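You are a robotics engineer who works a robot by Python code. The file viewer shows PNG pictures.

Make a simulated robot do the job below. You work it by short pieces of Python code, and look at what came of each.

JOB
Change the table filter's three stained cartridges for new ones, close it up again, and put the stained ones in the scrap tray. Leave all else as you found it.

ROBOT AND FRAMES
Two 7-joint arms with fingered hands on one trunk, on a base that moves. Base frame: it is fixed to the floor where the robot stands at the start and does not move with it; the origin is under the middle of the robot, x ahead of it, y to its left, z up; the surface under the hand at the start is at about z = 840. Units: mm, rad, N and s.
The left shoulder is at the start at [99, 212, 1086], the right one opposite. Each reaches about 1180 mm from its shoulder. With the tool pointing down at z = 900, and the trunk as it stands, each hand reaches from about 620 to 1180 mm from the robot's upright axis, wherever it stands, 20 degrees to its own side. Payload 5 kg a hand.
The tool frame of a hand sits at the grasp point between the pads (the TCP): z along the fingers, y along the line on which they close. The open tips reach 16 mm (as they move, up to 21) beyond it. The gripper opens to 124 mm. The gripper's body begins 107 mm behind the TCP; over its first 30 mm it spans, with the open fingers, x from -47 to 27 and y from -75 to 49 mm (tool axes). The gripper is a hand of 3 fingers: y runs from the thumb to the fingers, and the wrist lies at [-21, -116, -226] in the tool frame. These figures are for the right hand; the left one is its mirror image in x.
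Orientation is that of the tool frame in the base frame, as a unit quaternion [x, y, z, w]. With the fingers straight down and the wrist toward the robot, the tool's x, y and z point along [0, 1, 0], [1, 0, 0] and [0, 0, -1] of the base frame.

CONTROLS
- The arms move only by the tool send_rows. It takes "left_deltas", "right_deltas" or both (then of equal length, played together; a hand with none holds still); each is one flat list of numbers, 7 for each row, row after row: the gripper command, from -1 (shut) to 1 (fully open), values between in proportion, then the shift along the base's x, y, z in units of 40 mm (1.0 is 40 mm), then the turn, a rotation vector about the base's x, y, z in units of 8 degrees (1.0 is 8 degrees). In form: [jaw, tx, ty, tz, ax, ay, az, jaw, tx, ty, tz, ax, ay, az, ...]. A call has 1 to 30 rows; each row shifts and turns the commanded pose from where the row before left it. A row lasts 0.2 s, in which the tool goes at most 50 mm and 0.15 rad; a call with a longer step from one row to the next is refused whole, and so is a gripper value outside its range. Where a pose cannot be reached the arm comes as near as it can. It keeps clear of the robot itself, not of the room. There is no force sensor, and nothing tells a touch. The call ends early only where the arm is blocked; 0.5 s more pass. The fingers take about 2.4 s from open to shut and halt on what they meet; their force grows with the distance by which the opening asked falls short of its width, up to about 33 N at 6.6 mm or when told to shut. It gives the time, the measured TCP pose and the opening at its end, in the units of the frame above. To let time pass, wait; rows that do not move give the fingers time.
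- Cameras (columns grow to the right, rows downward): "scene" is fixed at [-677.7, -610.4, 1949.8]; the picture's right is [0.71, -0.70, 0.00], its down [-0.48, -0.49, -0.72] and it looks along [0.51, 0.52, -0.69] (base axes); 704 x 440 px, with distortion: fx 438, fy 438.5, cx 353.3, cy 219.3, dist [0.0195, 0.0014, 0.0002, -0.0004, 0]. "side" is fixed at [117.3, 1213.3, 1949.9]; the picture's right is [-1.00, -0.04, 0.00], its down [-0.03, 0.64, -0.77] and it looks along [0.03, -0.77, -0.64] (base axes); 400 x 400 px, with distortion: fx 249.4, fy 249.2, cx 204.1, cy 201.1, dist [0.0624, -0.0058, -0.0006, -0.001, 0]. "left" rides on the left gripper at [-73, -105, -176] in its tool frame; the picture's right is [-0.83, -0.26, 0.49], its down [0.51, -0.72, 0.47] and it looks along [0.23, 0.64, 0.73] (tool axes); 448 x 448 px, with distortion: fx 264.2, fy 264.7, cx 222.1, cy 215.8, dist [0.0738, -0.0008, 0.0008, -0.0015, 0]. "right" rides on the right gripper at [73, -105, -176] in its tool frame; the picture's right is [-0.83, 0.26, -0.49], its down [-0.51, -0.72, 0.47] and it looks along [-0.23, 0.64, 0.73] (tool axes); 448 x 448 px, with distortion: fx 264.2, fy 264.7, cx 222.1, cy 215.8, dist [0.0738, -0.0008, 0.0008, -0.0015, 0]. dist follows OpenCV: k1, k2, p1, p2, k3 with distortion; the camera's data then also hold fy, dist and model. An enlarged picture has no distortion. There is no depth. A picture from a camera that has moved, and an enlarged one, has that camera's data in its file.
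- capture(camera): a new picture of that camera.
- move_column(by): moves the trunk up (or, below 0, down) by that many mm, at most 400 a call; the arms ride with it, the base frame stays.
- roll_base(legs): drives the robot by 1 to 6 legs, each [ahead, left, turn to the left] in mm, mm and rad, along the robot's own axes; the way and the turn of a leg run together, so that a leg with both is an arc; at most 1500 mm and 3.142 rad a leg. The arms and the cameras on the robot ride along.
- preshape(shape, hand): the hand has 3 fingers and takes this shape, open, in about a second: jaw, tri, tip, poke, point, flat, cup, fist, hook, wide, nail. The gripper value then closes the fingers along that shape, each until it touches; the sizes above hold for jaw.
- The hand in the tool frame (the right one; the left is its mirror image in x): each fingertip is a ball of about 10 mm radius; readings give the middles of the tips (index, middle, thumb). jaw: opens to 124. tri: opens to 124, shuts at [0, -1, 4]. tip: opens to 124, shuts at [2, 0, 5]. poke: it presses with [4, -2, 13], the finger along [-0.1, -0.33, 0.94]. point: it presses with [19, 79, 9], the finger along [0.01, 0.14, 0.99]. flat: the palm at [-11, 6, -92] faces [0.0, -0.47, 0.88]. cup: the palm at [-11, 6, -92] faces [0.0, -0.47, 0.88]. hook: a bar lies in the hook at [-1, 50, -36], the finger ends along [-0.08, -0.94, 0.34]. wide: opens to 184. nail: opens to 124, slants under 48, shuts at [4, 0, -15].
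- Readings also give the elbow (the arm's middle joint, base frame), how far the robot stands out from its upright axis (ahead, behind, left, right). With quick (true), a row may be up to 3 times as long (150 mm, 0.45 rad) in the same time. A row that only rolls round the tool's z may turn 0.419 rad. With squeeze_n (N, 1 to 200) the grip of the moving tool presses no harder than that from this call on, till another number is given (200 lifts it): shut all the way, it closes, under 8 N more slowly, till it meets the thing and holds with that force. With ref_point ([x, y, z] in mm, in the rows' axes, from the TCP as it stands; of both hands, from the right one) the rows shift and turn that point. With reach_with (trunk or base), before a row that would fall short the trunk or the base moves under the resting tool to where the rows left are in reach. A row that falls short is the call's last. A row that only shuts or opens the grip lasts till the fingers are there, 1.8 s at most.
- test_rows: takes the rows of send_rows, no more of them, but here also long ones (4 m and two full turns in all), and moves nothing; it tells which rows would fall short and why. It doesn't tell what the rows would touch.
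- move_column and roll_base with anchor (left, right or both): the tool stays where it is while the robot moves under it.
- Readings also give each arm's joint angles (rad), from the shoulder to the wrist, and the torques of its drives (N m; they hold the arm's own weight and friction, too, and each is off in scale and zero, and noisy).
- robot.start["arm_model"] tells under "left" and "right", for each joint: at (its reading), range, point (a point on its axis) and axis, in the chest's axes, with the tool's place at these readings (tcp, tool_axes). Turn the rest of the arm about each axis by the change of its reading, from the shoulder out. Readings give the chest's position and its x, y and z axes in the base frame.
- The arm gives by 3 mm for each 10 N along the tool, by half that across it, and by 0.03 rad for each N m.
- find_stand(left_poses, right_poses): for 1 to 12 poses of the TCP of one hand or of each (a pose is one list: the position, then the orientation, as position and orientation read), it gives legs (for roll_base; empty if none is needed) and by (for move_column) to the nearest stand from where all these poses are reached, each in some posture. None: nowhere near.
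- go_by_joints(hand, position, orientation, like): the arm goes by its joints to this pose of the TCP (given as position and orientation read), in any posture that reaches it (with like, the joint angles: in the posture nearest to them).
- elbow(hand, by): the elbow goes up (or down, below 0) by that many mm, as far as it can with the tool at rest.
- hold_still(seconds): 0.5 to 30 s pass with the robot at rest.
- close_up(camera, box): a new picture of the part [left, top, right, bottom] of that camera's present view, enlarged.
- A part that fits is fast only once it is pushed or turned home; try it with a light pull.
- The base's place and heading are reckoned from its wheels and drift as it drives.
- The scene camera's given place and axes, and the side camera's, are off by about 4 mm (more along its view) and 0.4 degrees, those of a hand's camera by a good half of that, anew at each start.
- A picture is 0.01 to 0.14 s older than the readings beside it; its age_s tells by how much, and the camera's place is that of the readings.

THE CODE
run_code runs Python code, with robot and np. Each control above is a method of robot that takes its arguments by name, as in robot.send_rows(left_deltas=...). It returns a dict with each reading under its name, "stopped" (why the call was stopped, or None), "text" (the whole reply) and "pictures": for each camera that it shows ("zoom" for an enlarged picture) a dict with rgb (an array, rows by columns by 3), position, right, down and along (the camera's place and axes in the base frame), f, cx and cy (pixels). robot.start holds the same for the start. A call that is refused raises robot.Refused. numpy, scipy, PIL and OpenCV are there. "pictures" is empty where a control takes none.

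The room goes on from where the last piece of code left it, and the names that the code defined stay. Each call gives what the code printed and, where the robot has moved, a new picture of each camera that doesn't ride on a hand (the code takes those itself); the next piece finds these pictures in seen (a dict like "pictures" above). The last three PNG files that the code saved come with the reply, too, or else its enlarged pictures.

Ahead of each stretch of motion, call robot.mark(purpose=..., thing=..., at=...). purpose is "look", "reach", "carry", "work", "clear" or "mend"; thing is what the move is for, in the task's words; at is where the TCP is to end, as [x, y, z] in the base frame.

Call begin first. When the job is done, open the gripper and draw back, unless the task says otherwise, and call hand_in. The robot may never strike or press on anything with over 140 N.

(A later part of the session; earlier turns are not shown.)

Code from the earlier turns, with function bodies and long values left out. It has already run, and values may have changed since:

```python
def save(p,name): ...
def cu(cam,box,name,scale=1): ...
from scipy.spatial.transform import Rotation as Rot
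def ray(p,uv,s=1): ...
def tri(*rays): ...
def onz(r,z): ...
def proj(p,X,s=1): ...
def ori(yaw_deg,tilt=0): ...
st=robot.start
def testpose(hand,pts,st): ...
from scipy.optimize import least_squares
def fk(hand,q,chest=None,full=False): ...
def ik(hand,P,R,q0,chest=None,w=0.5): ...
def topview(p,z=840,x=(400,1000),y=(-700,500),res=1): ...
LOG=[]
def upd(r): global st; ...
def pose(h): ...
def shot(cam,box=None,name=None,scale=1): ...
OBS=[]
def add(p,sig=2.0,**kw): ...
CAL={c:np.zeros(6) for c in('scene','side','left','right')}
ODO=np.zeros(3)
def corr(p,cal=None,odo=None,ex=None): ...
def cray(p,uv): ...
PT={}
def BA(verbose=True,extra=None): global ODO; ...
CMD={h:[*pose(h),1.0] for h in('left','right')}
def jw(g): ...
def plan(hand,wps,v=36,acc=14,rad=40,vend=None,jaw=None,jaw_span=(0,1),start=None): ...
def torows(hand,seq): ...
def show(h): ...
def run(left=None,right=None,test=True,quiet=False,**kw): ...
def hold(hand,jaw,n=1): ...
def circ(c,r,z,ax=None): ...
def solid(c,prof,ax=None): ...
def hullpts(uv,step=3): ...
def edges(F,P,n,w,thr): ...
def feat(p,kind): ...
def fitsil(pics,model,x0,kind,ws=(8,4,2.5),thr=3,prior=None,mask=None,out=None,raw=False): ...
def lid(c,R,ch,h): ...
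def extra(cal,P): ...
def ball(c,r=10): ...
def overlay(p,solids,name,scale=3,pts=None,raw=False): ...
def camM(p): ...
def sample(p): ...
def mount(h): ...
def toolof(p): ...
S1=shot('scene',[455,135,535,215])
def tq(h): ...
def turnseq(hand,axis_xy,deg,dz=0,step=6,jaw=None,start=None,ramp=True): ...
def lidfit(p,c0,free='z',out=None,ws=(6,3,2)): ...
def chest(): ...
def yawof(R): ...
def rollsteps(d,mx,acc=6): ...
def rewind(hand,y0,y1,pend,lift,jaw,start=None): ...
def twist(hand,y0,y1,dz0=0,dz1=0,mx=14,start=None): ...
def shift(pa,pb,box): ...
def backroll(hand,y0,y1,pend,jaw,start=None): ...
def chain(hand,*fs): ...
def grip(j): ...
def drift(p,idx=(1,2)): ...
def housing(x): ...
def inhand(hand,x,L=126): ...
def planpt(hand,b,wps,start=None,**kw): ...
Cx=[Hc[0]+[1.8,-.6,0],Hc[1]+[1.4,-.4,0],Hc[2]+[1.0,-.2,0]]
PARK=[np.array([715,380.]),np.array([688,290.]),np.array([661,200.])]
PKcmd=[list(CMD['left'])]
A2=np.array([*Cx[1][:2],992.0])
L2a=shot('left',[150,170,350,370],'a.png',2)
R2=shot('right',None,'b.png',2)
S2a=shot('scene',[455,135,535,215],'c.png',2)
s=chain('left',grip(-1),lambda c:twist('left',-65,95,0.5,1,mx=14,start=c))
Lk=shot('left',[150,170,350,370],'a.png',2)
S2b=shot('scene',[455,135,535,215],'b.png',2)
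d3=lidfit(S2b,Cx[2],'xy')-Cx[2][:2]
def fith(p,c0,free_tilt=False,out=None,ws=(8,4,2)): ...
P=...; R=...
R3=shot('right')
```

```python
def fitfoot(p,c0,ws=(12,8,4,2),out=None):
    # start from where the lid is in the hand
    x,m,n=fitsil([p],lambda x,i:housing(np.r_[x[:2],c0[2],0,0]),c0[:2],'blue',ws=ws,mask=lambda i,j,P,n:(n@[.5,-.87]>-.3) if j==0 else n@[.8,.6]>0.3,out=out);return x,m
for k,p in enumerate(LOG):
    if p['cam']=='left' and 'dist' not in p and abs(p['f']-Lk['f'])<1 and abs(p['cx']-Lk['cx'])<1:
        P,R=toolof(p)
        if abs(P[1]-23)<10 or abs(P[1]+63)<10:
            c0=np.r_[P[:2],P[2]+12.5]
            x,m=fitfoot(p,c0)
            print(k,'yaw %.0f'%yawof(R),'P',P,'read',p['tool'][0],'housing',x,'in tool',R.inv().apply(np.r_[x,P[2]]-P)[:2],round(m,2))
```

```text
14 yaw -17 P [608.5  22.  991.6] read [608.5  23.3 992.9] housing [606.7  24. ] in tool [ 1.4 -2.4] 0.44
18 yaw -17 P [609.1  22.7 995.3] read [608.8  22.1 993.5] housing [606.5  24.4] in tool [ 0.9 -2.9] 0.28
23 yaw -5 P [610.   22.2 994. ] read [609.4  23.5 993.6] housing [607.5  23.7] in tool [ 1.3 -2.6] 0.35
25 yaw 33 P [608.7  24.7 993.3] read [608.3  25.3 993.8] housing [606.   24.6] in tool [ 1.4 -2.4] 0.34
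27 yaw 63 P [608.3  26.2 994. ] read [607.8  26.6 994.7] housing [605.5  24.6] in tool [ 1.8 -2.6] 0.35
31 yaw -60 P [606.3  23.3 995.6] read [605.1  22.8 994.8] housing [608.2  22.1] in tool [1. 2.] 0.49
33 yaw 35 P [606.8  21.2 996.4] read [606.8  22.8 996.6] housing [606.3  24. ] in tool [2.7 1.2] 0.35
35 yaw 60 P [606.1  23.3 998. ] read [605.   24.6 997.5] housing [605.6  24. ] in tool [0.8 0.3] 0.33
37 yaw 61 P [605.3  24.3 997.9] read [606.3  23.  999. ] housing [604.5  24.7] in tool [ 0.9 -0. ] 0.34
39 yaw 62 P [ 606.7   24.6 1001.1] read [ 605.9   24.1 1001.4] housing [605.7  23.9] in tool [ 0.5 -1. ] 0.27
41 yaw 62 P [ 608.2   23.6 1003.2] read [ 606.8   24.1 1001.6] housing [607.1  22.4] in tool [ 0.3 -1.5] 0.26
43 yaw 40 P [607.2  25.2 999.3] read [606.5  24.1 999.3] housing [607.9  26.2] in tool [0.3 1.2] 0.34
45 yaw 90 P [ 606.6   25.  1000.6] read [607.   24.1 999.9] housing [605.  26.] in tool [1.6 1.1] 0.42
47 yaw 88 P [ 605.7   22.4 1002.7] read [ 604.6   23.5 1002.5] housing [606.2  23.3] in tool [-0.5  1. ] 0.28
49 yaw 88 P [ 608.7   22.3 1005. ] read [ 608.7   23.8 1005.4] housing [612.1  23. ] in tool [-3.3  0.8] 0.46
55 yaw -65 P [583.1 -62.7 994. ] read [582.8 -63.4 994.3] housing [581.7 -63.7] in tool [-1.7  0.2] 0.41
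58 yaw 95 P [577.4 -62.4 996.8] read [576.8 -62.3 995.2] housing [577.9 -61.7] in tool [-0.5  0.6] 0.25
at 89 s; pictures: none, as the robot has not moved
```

```python
add(LOG[25],s1FL=(622,60),s1FR=(683,68),s1NL=(540,230),s1NR=(600,249),s2NL=(786,300),s2NR=(865,324))
add(LOG[27],s1NL=(749,229),s1NR=(797,277))
add(LOG[23],s2FL=(517,113),s2FR=(576,91),s2NL=(556,277),s2NR=(620,254),s1FR=(365,176),s3FL=(752,19))
add(LOG[14],s2FL=(422,151),s2FR=(472,118),s2NL=(488,293),s2NR=(546,260),s3FL=(625,27))
add(LOG[31],s3NL=(413,231))
add(LOG[33],s1FL=(636,61),s1FR=(695,72),s1NL=(547,228),s1NR=(606,249),s2NL=(789,306),s2NR=(867,331))
add(LOG[35],s1NL=(725,223),s1NR=(773,267))
add(LOG[43],s1FL=(693,57),s1FR=(750,71),s1NL=(588,222),s1NR=(645,248),s2NL=(827,319))
# the gripped housing as a virtual sighting of its place at the start (known rise and drift taken out)
for k,rise,dr in [(14,0,(0,0)),(18,0,(0,0)),(23,.1,(0,0)),(25,.4,(0,0)),(27,.7,(0,0)),(31,1.5,(.3,-.3)),(33,2.3,(.3,-.3)),(35,3.5,(.4,-.3)),(37,4.5,(.5,-.3)),(39,5.5,(.5,-.4)),(45,6.8,(1.7,-.5)),(47,8.05,(1.8,-.6)),(55,0,(1.4,-.4)),(58,1.3,(1.5,-.4))]:
    p=LOG[k];key='H1' if k<50 else 'H2';P,R=toolof(p)
    x,m=fitfoot(p,np.r_[P[:2],PT[key][2]+rise])
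    add(p,2.5,**{key:proj(corr(p),np.r_[x-np.array(dr),PT[key][2]],p['s'])[0]})
import inspect
oldH=[PT['H%d'%i].copy() for i in(1,2,3)]
def BA(verbose=True,extra=None):
    global ODO
    names=sorted({k for _,k,_,_ in OBS if sum(o[1]==k for o in OBS)>1})
    for k in names:
        if k not in PT: PT[k]=tri(*[cray(p,uv) for p,kk,uv,_ in OBS if kk==k])[0]
    pics={id(o[0]):o[0] for o in OBS}
    keys=sorted({(p['cam'],tuple(p['position'])) for p in pics.values() if p['cam'] in('left','right')})
    cams=list(CAL)
    x0=np.r_[np.concatenate([CAL[c] for c in cams]),ODO,np.zeros(6*len(keys)),np.concatenate([PT[k] for k in names])]
    pri=np.r_[[3,3,5,5,5,5]*2,[1.7,1.7,2.5,3,3,3]*2,[3,3,4],[.7,.7,.7,1.5,1.5,1.5]*len(keys)]
    n0=len(pri)
    grp={i:[o for o in OBS if id(o[0])==i and o[1] in names] for i in pics}
    def un(x):
        return {c:x[6*i:6*i+6] for i,c in enumerate(cams)},x[24:27],{k:x[27+6*i:33+6*i] for i,k in enumerate(keys)},{k:x[n0+3*i:n0+3*i+3] for i,k in enumerate(names)}
    def f(x):
        cal,odo,ex,P=un(x);res=[x[:n0]/pri]
        for i,g in grp.items():
            if not g: continue
            p=pics[i];q=corr(p,cal,odo,ex.get((p['cam'],tuple(p['position']))))
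            res.append(((proj(q,np.array([P[o[1]] for o in g]),p['s'])-np.array([o[2] for o in g]))/np.array([o[3] for o in g])[:,None]).ravel())
        if extra: res.append(extra(cal,P))
        return np.concatenate(res)
    s=least_squares(f,x0,loss='soft_l1',f_scale=2,max_nfev=15)
    cal,odo,ex,P=un(s.x);CAL.update(cal);ODO=odo;PT.update(P)
    r=s.fun[n0:];j=0
    for i,g in grp.items():
        for o in g:
            if np.abs(r[j:j+2]).max()>2.5: print('outlier',o[0]['cam'],o[1],r[j:j+2]*o[3])
            j+=2
    sd=np.sqrt(np.diag(np.linalg.inv(s.jac.T@s.jac)))
    print('rms',np.sqrt(np.mean(r**2)),'pose noise',np.std(np.array(list(ex.values())),0))
    for i,c in enumerate(cams): print(c,CAL[c],sd[6*i:6*i+6])
    print('odo',ODO)
    for i,k in enumerate(names):
        if verbose or k in('H1','H2','H3','s1NL','rA','gstub','wstub','bstub'): print(k,PT[k],sd[n0+3*i:n0+3*i+3])
BA(False,extra)
print([PT['H%d'%(i+1)]-oldH[i] for i in range(3)])
```

```text
rms 0.42437142795401406 pose noise [0.4 0.4 0.2 0.5 0.6 0.3]
scene [-1.  -2.4  1.4 -4.5 -4.2 -1.9] [2.5 2.5 3.5 1.6 1.5 1.9]
side [-0.2  0.2  0.5  0.9 -2.1  4.2] [2.6 2.5 3.7 1.6 1.6 2.5]
left [ 1.2  2.1 -3.8 -1.  -0.8  1.1] [0.9 0.8 1.4 1.7 1.7 1.8]
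right [ 0.4 -0.3  0.7 -1.1  1.1  0.7] [1.2 1.1 1.5 2.  1.9 2. ]
odo [-0.8  0.6 -0.2]
H1 [ 605.2   23.1 1007.7] [0.3 0.3 1.8]
H2 [ 578.8  -62.9 1007.7] [0.4 0.4 1.8]
H3 [ 552.5 -149.  1007.7] [0.5 0.5 1.8]
bstub [ 779.6 -391.2  953.4] [3.4 1.2 3.7]
gstub [ 818.2 -257.6  955.9] [3.8 1.  3.9]
rA [ 569.2 -357.8  859. ] [1.1 1.  2.1]
s1NL [725.3  54.2 854.3] [0.6 0.6 2.1]
wstub [ 797.8 -324.3  955.2] [5.4 1.3 5.8]
[array([-1.9, -0.3,  1.8]), array([-1.9, -0. ,  1.8]), array([-1.9,  0.2,  1.8])]
at 89 s; pictures: none, as the robot has not moved
```

```python
def extra2(cal,P): return np.r_[extra(cal,P),(P['H1'][2]-1006)/.2]
BA(False,extra2)
Hc=[PT['H%d'%(i+1)].copy() for i in range(3)]
d2=lidfit(S2a,Hc[1],'xy')-Hc[1][:2];d3=lidfit(S2b,Hc[2],'xy')-Hc[2][:2];print(d2,d3,lidfit(S1,Hc[2],'xy')-Hc[2][:2])
Cx=[Hc[0]+np.r_[2*d2-d3+.3*np.array([1,0]),0],Hc[1]+np.r_[d2+[.1,0],0],Hc[2]+np.r_[d3,0]];print(Cx)
SB=[455,135,535,215]
def stroke(i,y_from,y0,y1,z,dz0=.5,dz1=1,open_=63,mx=14,sq=None):
    A=np.array([*Cx[i][:2],z])
    s=chain('left',grip(jw(open_)),lambda c:backroll('left',y_from,y0,A,jw(open_),c),grip(-1),lambda c:twist('left',y0,y1,dz0,dz1,mx=mx,start=c))
    kw={} if sq is None else dict(squeeze_n=sq)
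    return run(left=s,quiet=True,**kw)
def report(i,rise,name=None):
    S=shot('scene',SB,name,2);P,R=pose('left')
    z=lidfit(S,Cx[i]+[0,0,rise],ws=(4,3,2))-Cx[i][2]
    print('t',st['time_s'],'rise %.2f (expected %.2f)'%(z,rise),'err',P-CMD['left'][0],'rot',(R*CMD['left'][1].inv()).as_rotvec()*1000,'gap',st['left_finger_gap'],'q5,6',st['left_joint angles'][5:],'tq',st['left_joint torques'])
    return z,S
robot.mark(purpose='work',thing='carbon housing',at=[float(Cx[1][0]),float(Cx[1][1]),1004.0])
tot=160
r=stroke(1,95,-66,90,992+tot/120);tot+=156
z,S=report(1,tot/120,'a.png')
```

```text
rms 0.4243045821080128 pose noise [0.4 0.4 0.2 0.5 0.5 0.3]
scene [-1.1 -2.   1.  -5.1 -4.4 -1.6] [2.5 2.5 3.5 1.4 1.5 1.9]
side [-0.2  0.7  0.3  0.5 -1.9  3.6] [2.6 2.5 3.7 1.5 1.6 2.4]
left [ 1.9  2.8 -2.7 -1.4 -0.6  1. ] [0.5 0.5 0.8 1.7 1.7 1.8]
right [-0.   0.2  1.6 -1.6  1.   0.5] [1.1 0.9 1.1 1.9 1.9 2. ]
odo [-0.9  0.6 -0.2]
H1 [ 605.2   23.1 1006. ] [0.3 0.3 0.2]
H2 [ 578.9  -63.  1006. ] [0.4 0.4 0.2]
H3 [ 552.5 -149.  1006. ] [0.5 0.5 0.2]
bstub [ 779.9 -391.5  951.5] [3.3 1.2 3.2]
gstub [ 818.6 -257.8  953.9] [3.8 1.  3.3]
rA [ 569.2 -358.1  857.2] [1.1 1.  0.9]
s1NL [725.4  54.2 852.4] [0.6 0.6 0.7]
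wstub [ 798.2 -324.6  953.2] [5.4 1.3 5.4]
[ 1.4 -0.5] [ 1.2 -0.4] [ 0.  -0.1]
[array([ 607.2,   22.5, 1006. ]), array([ 580.4,  -63.5, 1006. ]), array([ 553.7, -149.4, 1006. ])]
t 96.6 rise 2.51 (expected 2.63) err [-1.3  1.2  1.8] rot [ 6. -2. -2.] gap 43.5 q5,6 [-1.974, 2.878] tq [47.44, 6.37, 15.11, -8.86, -0.22, -0.52, 0.1]
at 97 s; pictures: scene, side, a.png
```

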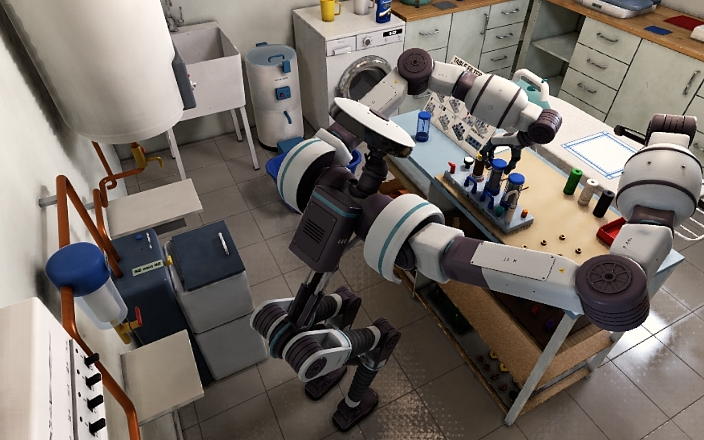

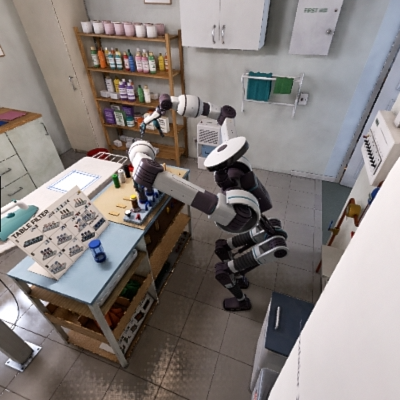

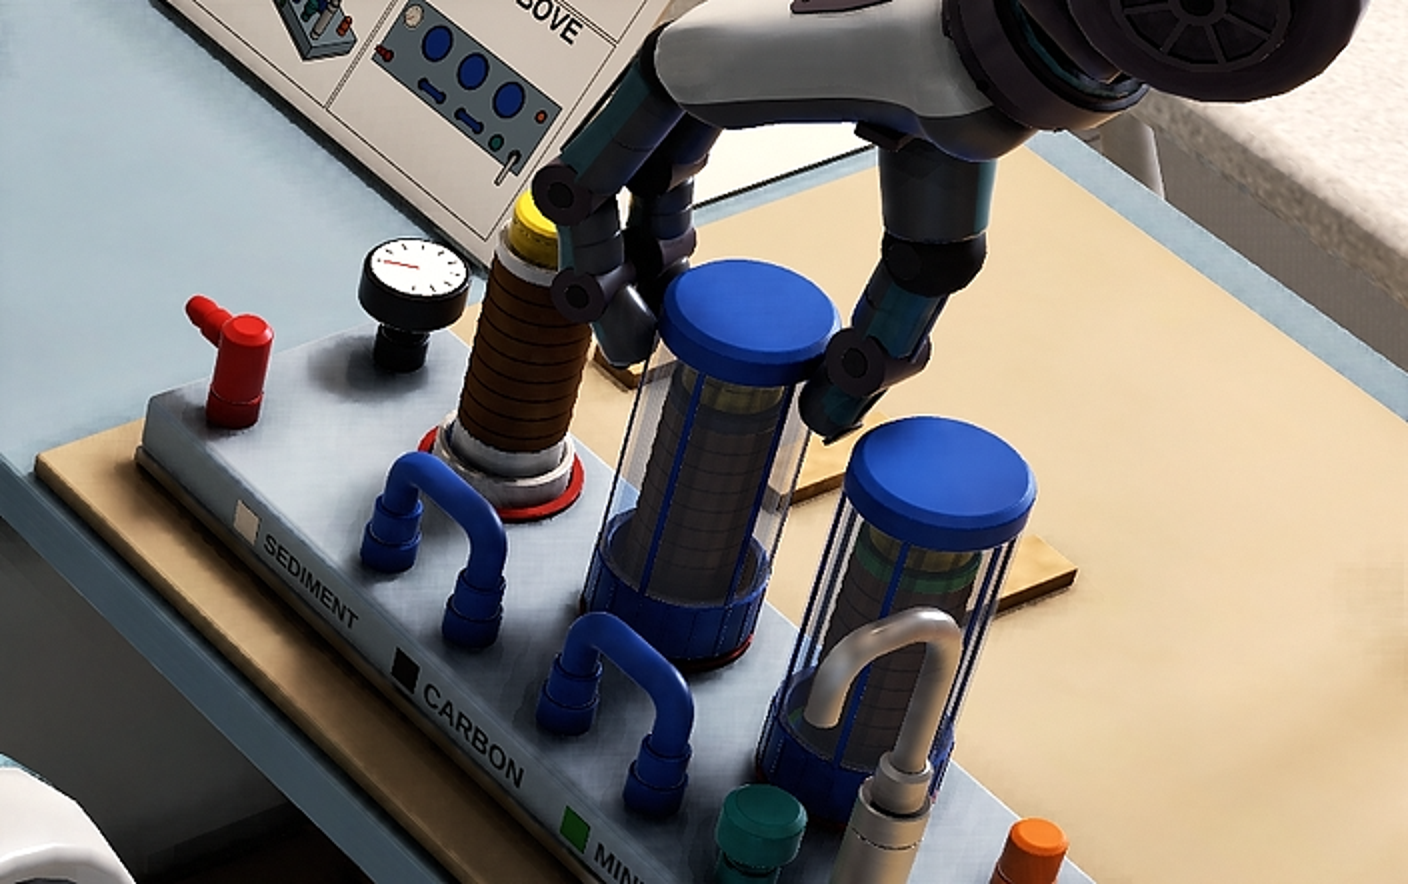

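```python
yf=90
for k in range(4):
    r=stroke(1,yf,-66,92,992+tot/120);tot+=158;yf=92
    if r is None or r['stopped']: break
    z,S=report(1,tot/120,'a.png')
    if abs(z-tot/120)>0.8: break
print(tot,lidfit(S,Cx[2],'xy')-Cx[2][:2])
```

```text
t 104.1 rise 3.85 (expected 3.95) err [-1.5  1.4  0.8] rot [  2.2 -10.    3.1] gap 44.4 q5,6 [-2.0, 2.922] tq [45.81, 4.4, 14.65, -9.09, -0.65, -0.61, -0.11]
t 111.8 rise 5.15 (expected 5.27) err [-1.5  0.8  1.1] rot [ 6.   0.1 -2.9] gap 44.5 q5,6 [-2.005, 2.911] tq [45.11, 5.87, 12.92, -10.09, -0.94, -0.34, -0.1]
t 119.2 rise 6.51 (expected 6.58) err [0.8 0.7 0.6] rot [ 0.1 -8.  -2.9] gap 44.7 q5,6 [-1.979, 2.902] tq [44.85, 5.91, 12.74, -7.76, -0.15, -0.27, -0.15]
t 126.7 rise 7.78 (expected 7.90) err [-0.5  0.2 -0.2] rot [ 2.1 -8.  -0.9] gap 44.9 q5,6 [-2.004, 2.915] tq [46.74, 4.84, 14.26, -8.01, -0.36, -0.51, -0.16]
948 [0.2 0. ]
at 127 s; pictures: scene, side, a.png
```

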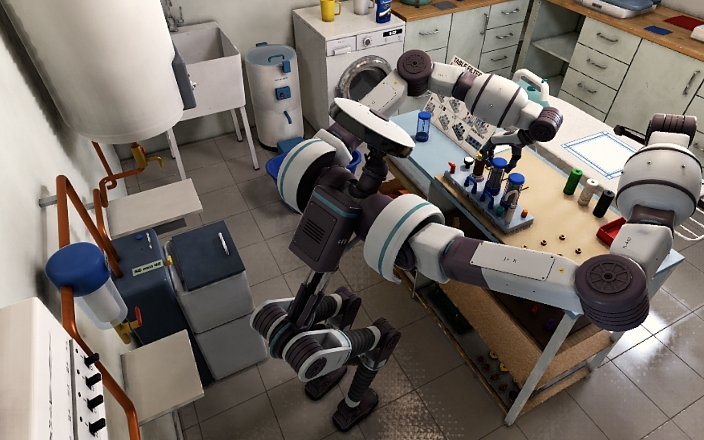

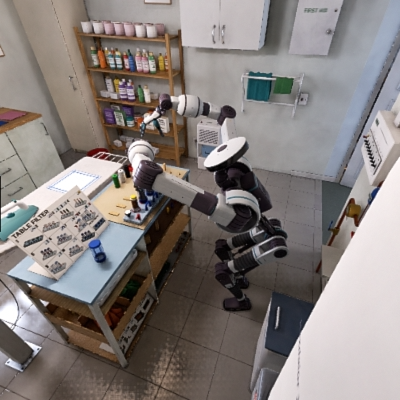

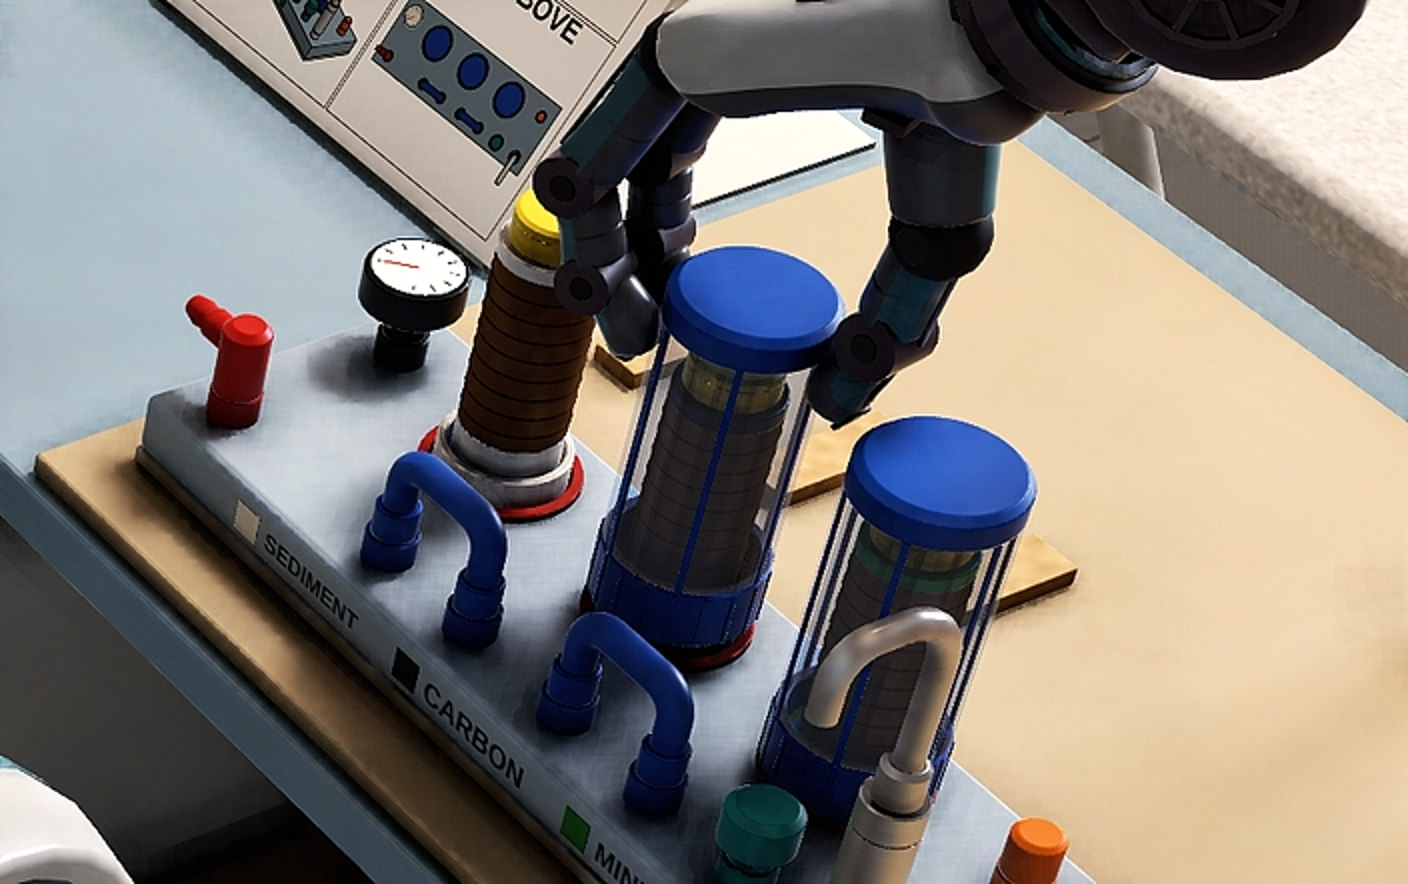

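```python
r=stroke(1,92,-66,92,991.5+tot/120,dz0=3,dz1=2.5);tot+=158
z,S=report(1,13,'a.png')
Lk=shot('left',[150,170,350,370],'b.png',2);sample(Lk)
```

```text
t 134.7 rise 9.12 (expected 13.00) err [-0.8  0.5 -4.7] rot [ 4.1 -3.9 -6.9] gap 44.7 q5,6 [-2.002, 2.902] tq [51.17, 5.32, 17.54, -8.86, -0.46, -0.91, -0.05]
at 135 s; pictures: scene, side, a.png, b.png
```

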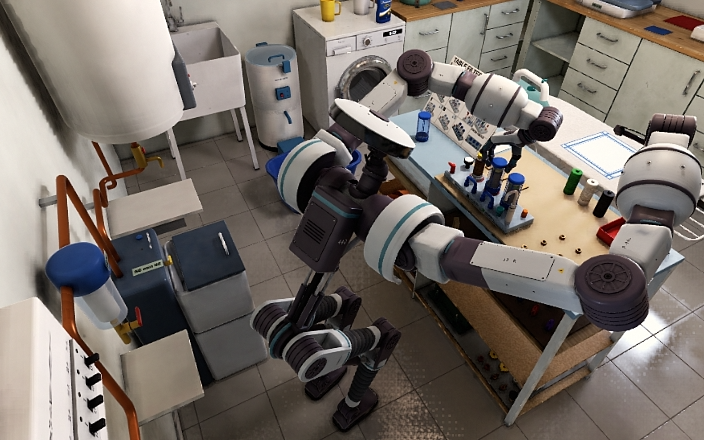

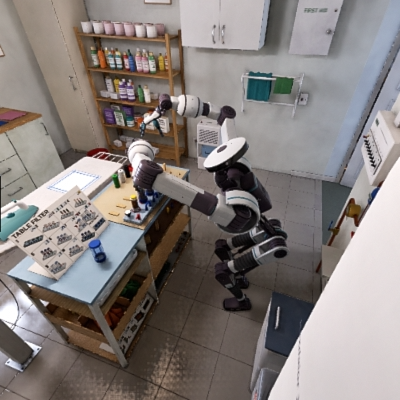

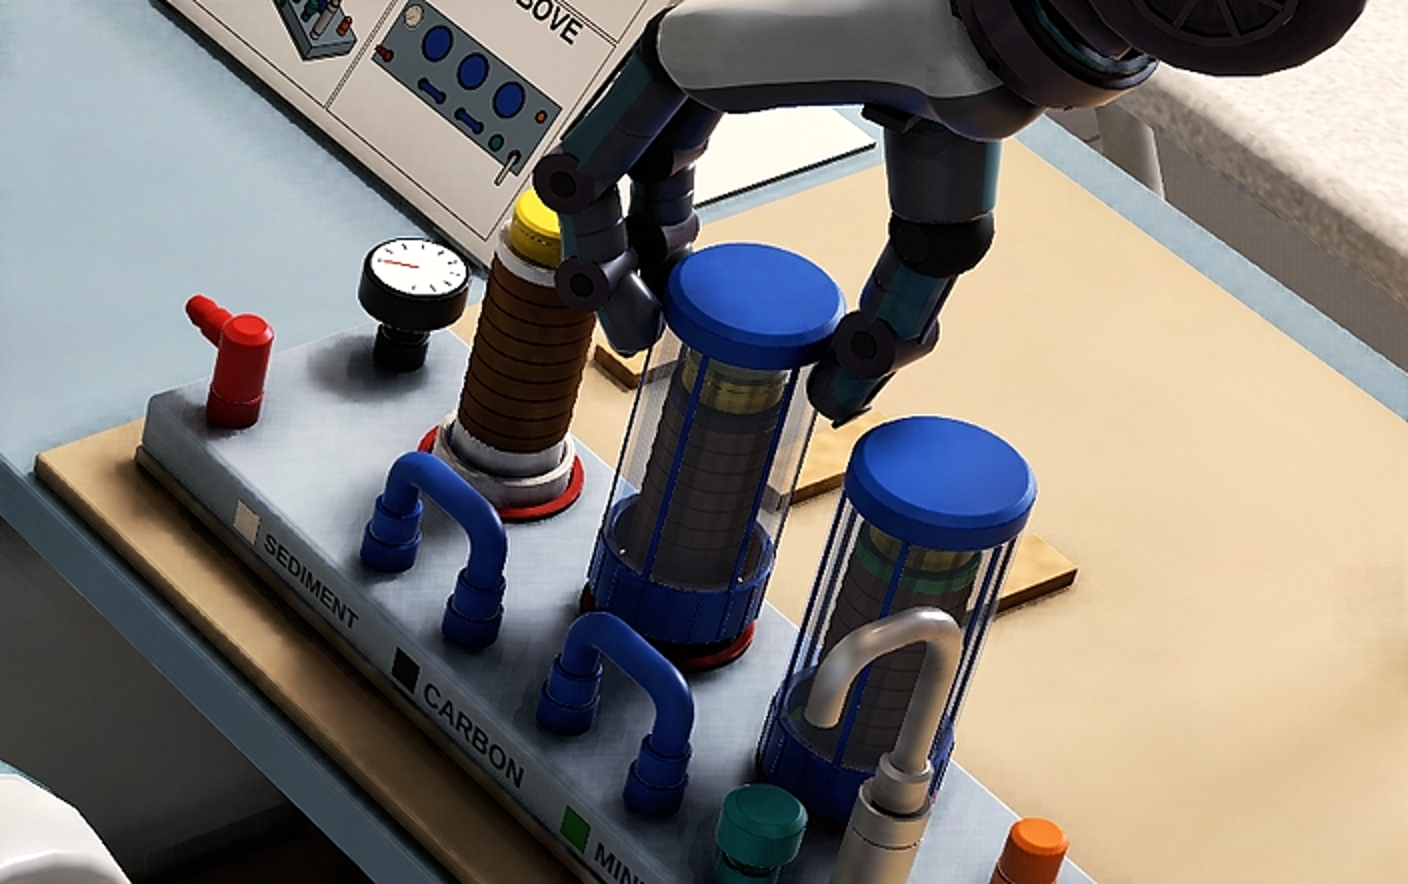

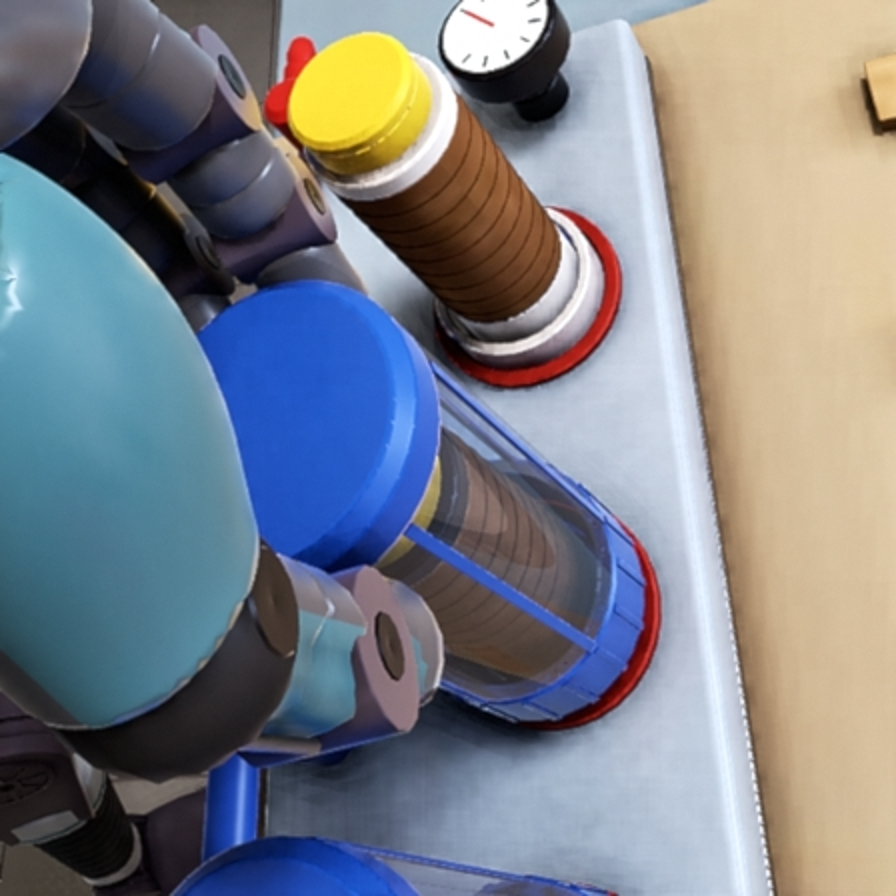

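```python
A=np.array([*Cx[1][:2],991.5+9.1])
s=chain('left',lambda c:[(c[0]-[0,0,4],c[1],c[2])],grip(jw(63)),lambda c:backroll('left',92,-15,A,jw(63),c),grip(-1),lambda c:twist('left',-15,40,3,2,mx=10,start=c))
r=run(left=s)
z,S=report(1,13,'a.png')
Lk=shot('left',[150,170,350,370],'b.png',2);sample(Lk)
def housepose(S,L,c0,out='c.png'):
    x,m,n=fitsil([S,L],lambda x,i:housing(x),[*c0,0,0],'blue',ws=(8,6,4,2),mask=lambda i,j,P,n:((n@[.5,-.87]>-.5)|(i==0) if j==0 else (n[:,1]>0.2 if i==0 else n@[.8,.6]>0.1)),out=out);print('housing',x,round(m,2));return x
x=housepose(S,Lk,Cx[1]+[0,0,z])
```

```text
left t 140.4 pos [ 580.5  -63.  1004.4] err [ 0.1  0.5 -1.2] rot err mrad [ 0.1 -4.5 -2.8] gap 43.4 tips [[-8.9, 31.4, 4.8], [15.4, 29.1, 4.8], [-0.3, -37.5, 3.6]] 
   q [2.665, 0.14, -1.749, 1.751, 1.492, -1.792, 2.21] tq [45.35, 1.88, 16.48, -7.12, -0.47, 0.03, -0.39] elbow [424.9, 315.6, 1292.9]
t 140.4 rise 11.17 (expected 13.00) err [ 0.1  0.5 -1.2] rot [ 0.1 -4.5 -2.8] gap 43.4 q5,6 [-1.792, 2.21] tq [45.35, 1.88, 16.48, -7.12, -0.47, 0.03, -0.39]
housing [ 579.8  -65.3 1018.    10.5    5.1] 0.44
at 140 s; pictures: scene, side, a.png, b.png, c.png
```

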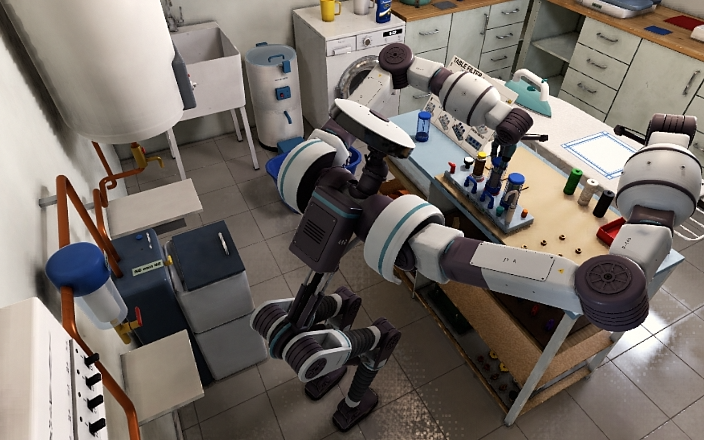

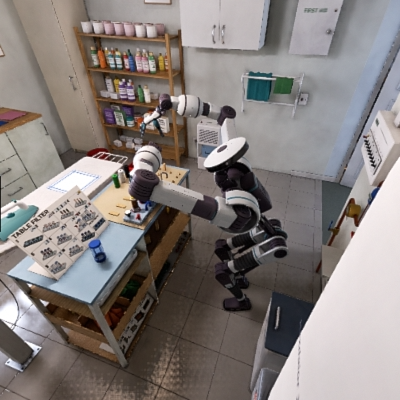

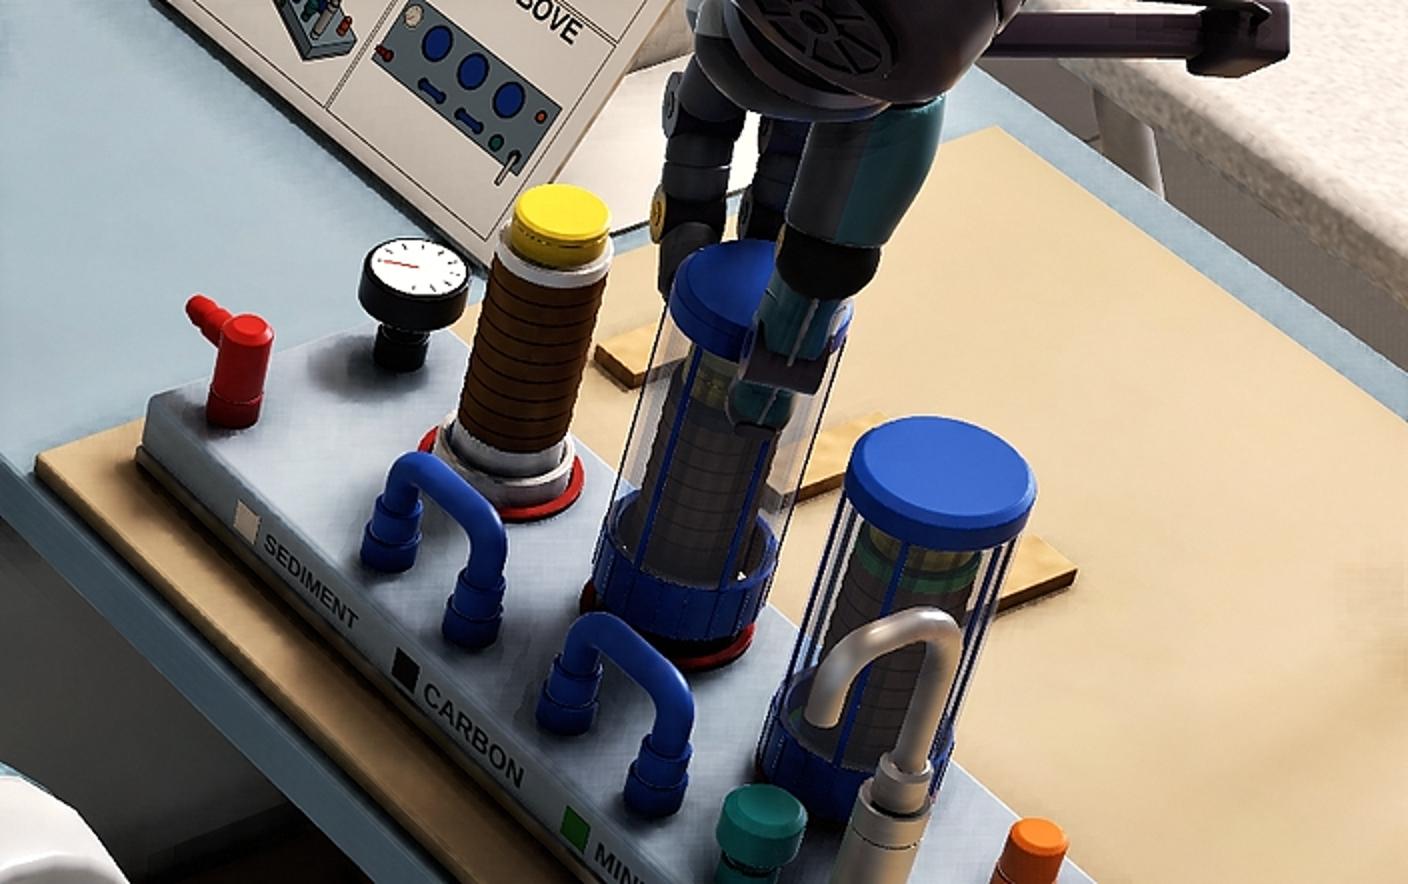

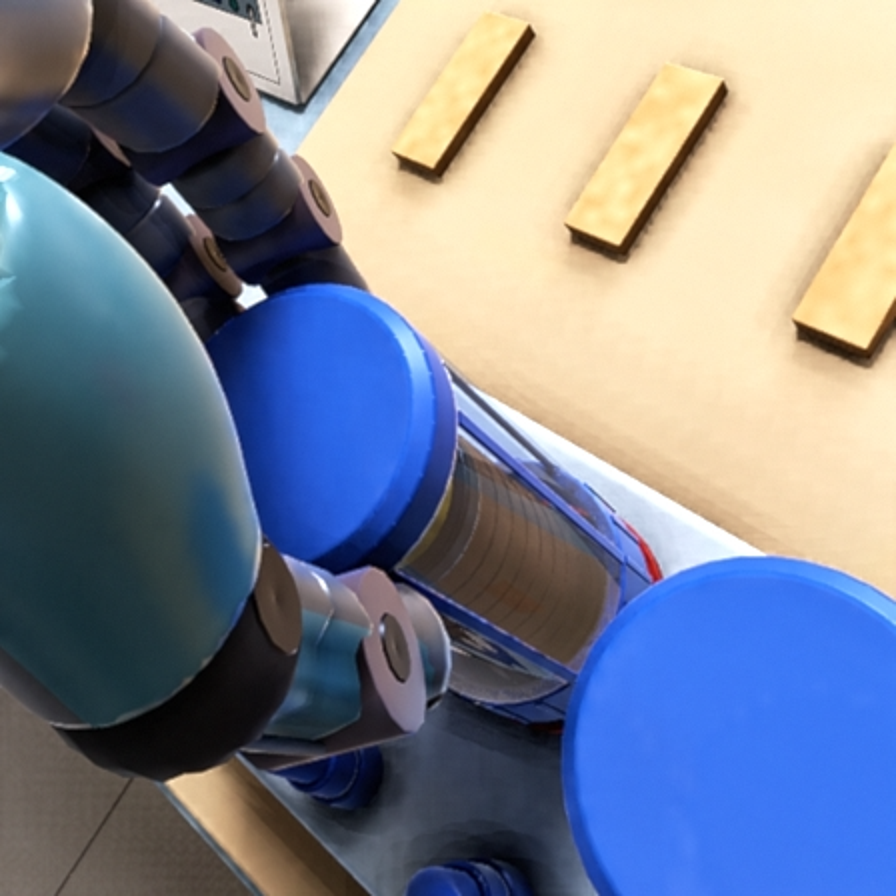

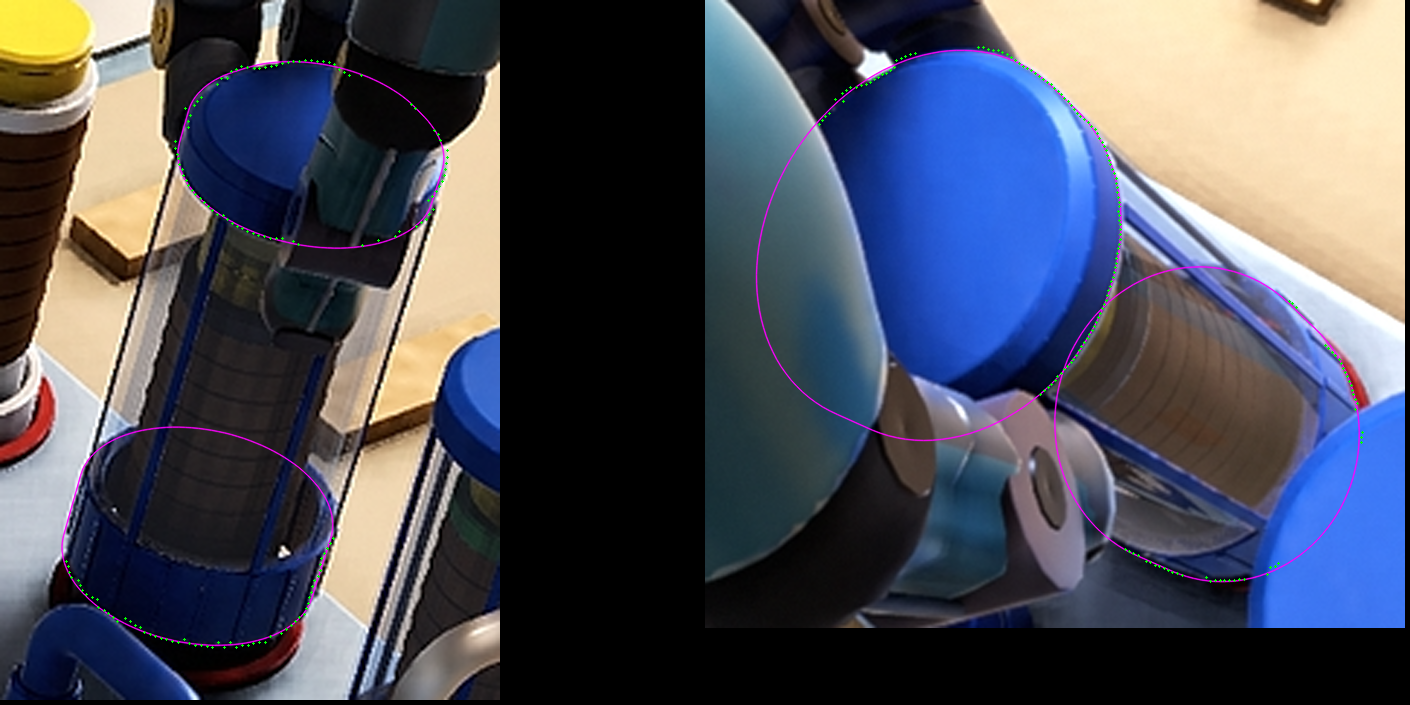

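```python
b2=inhand('left',x);print(b2)
c=Cx[1][:2]
s=planpt('left',b2,[([*c,902],ori(38),10),([*c,1040],ori(5),28),([*PARK[1],1022],ori(-17),40),([*PARK[1],858],None,30),([*PARK[1],837.5],None,8)],rad=[8,22,70,10])
print(np.array([p+R.apply(b2) for p,R,j in s])[7:15])
robot.mark(purpose='carry',thing='carbon housing',at=[float(a) for a in s[-1][0]])
r=run(left=s,squeeze_n=18)
Lp2=shot('left',[150,170,350,370],'a.png',2);sample(Lp2)
Sp=shot('scene',[405,100,545,220],'b.png',2)
```

```text
[  0.3  -1.3 113.6]
[[ 581.3  -60.3 1033.2]
 [ 588.2  -37.8 1038.7]
 [ 599.5   -0.7 1036.8]
 [ 610.8   36.4 1034.9]
 [ 622.1   73.6 1033. ]
 [ 633.4  110.7 1031.1]
 [ 644.7  147.8 1029.2]
 [ 656.   184.9 1027.4]]
left t 146.3 pos [689.2 290.1 953.2] err [0.1 0.8 2.1] rot err mrad [ 1.2 -1.6 -4.3] gap 43.1 tips [[-9.5, 31.8, 5.0], [15.8, 30.7, 4.2], [2.0, -36.8, 4.5]] 
   q [2.342, 0.993, -1.557, 1.88, 1.309, -1.141, 0.653] tq [40.34, -5.64, 19.88, -0.84, 0.01, 2.07, -0.22] elbow [280.3, 664.7, 1128.7]
at 146 s; pictures: scene, side, a.png, b.png
```

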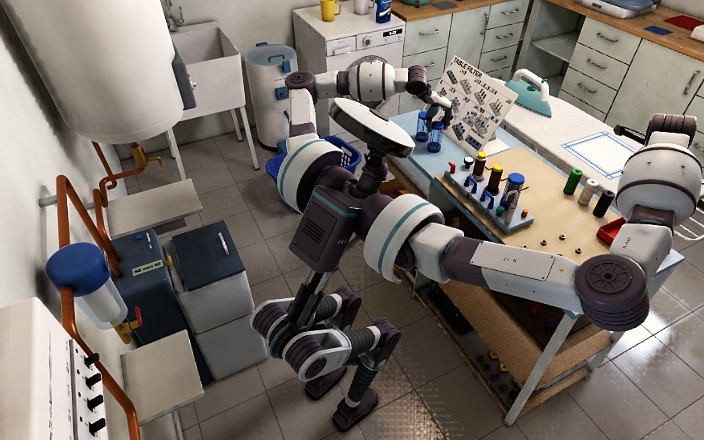

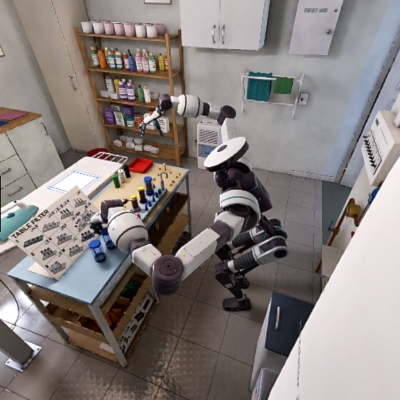

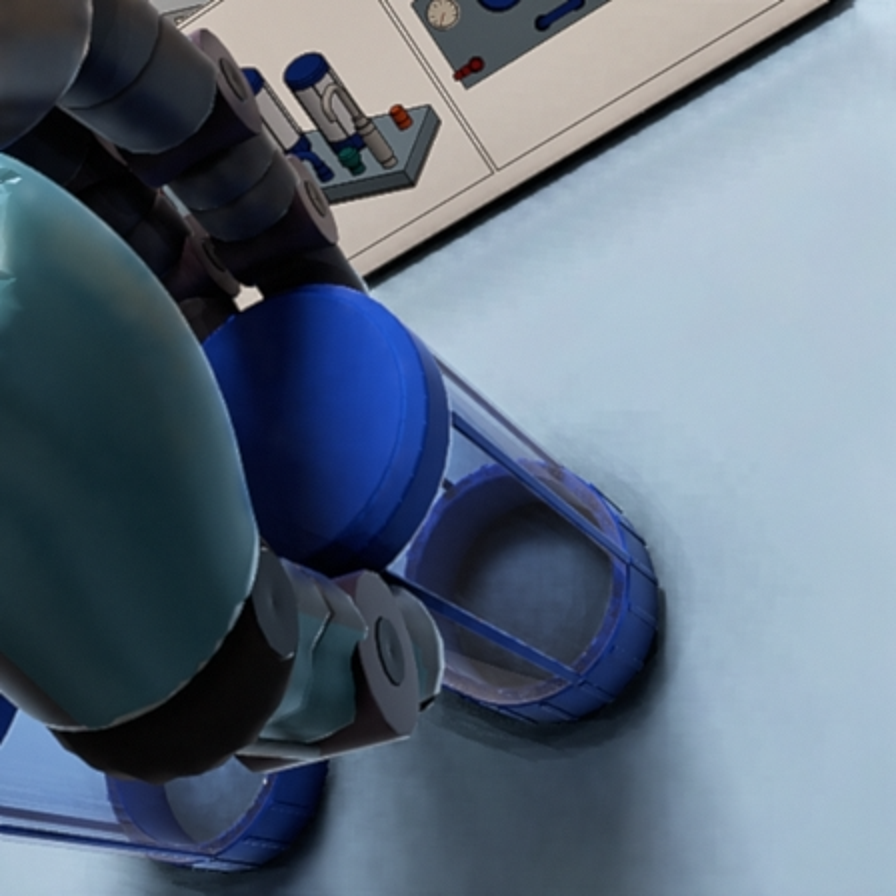

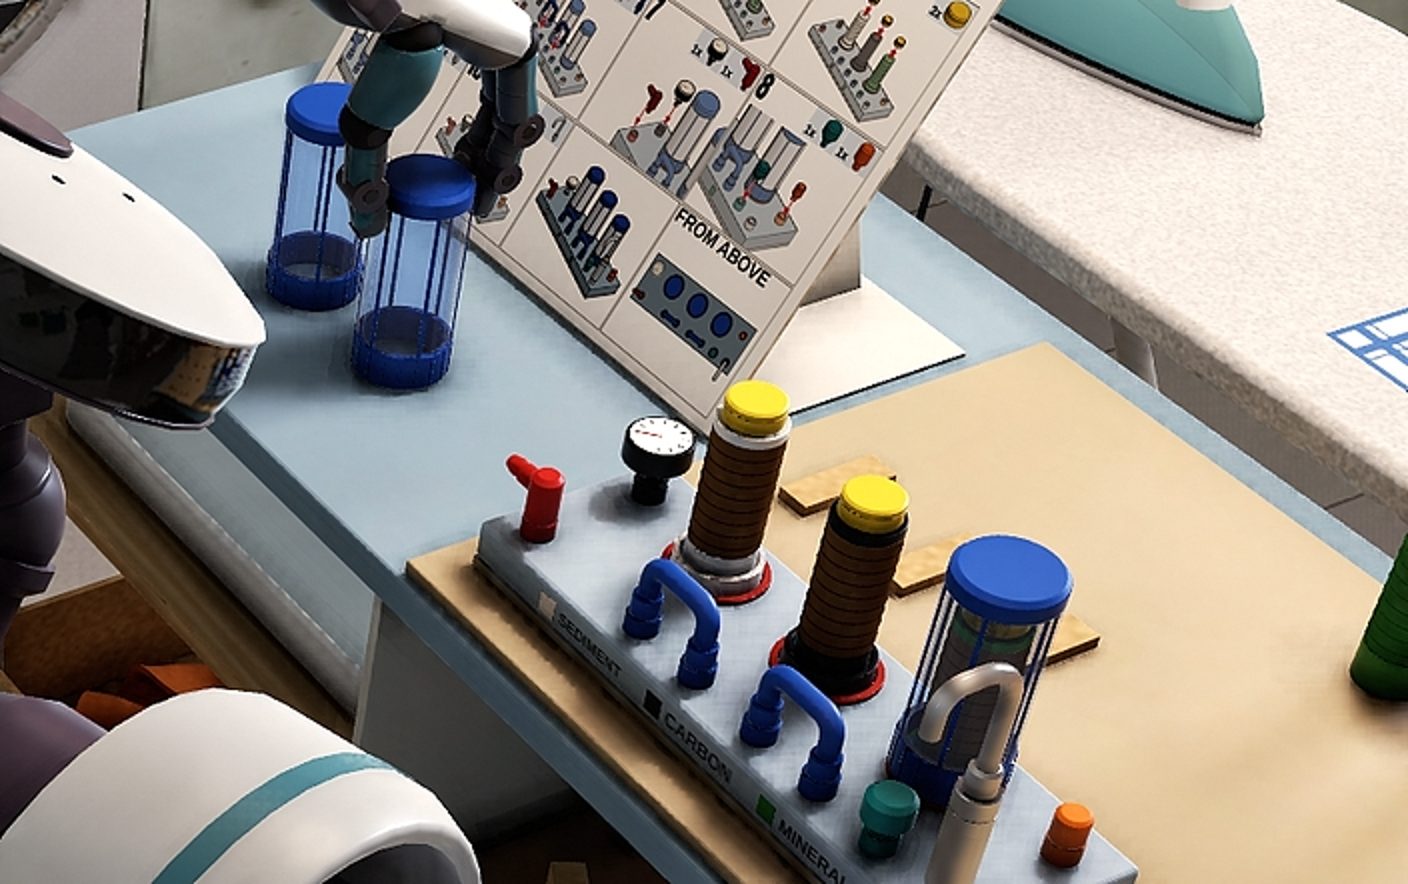

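```python
PKcmd.append(list(CMD['left']))
Cx[2][:2]=lidfit(shot('scene',SB),Cx[2],'xy');print(Cx[2])
A3=np.array([*Cx[2][:2],992.0])
p0=CMD['left'][0]
robot.mark(purpose='reach',thing='mineral housing',at=[float(a) for a in A3])
sl=chain('left',grip(jw(72)),lambda c:plan('left',[([p0[0],p0[1],1045],None,30),([*A3[:2],1056],ori(-110),42),(A3,None,18)],rad=[50,22],start=c))
r=run(left=sl)
L3a=shot('left',[150,170,350,370],'a.png',2);sample(L3a)
S3a=shot('scene',SB,'b.png',2)
P,R=toolof(L3a);xx,m=fitfoot(L3a,Cx[2]);print(P,xx,R.inv().apply(np.r_[xx,1006]-P))
```

```text
[ 553.9 -149.3 1006. ]
left t 152.2 pos [ 553.  -148.5  993.3] err [-0.9  0.8  1.3] rot err mrad [ 3.6 -2.7  3.3] gap 72.6 tips [[-9.2, 45.9, 4.4], [14.7, 46.2, 5.1], [0.3, -47.3, 4.1]] 
   q [2.246, 0.23, -1.347, 1.534, 1.972, -1.276, -0.62] tq [48.88, -3.18, 19.55, -0.27, 1.46, 1.61, -0.21] elbow [468.0, 357.5, 1112.6]
[ 553.4 -147.7  993.4] [ 553.7 -149.7] [  0.9   1.7 -12.6]
at 152 s; pictures: scene, side, a.png, b.png
```

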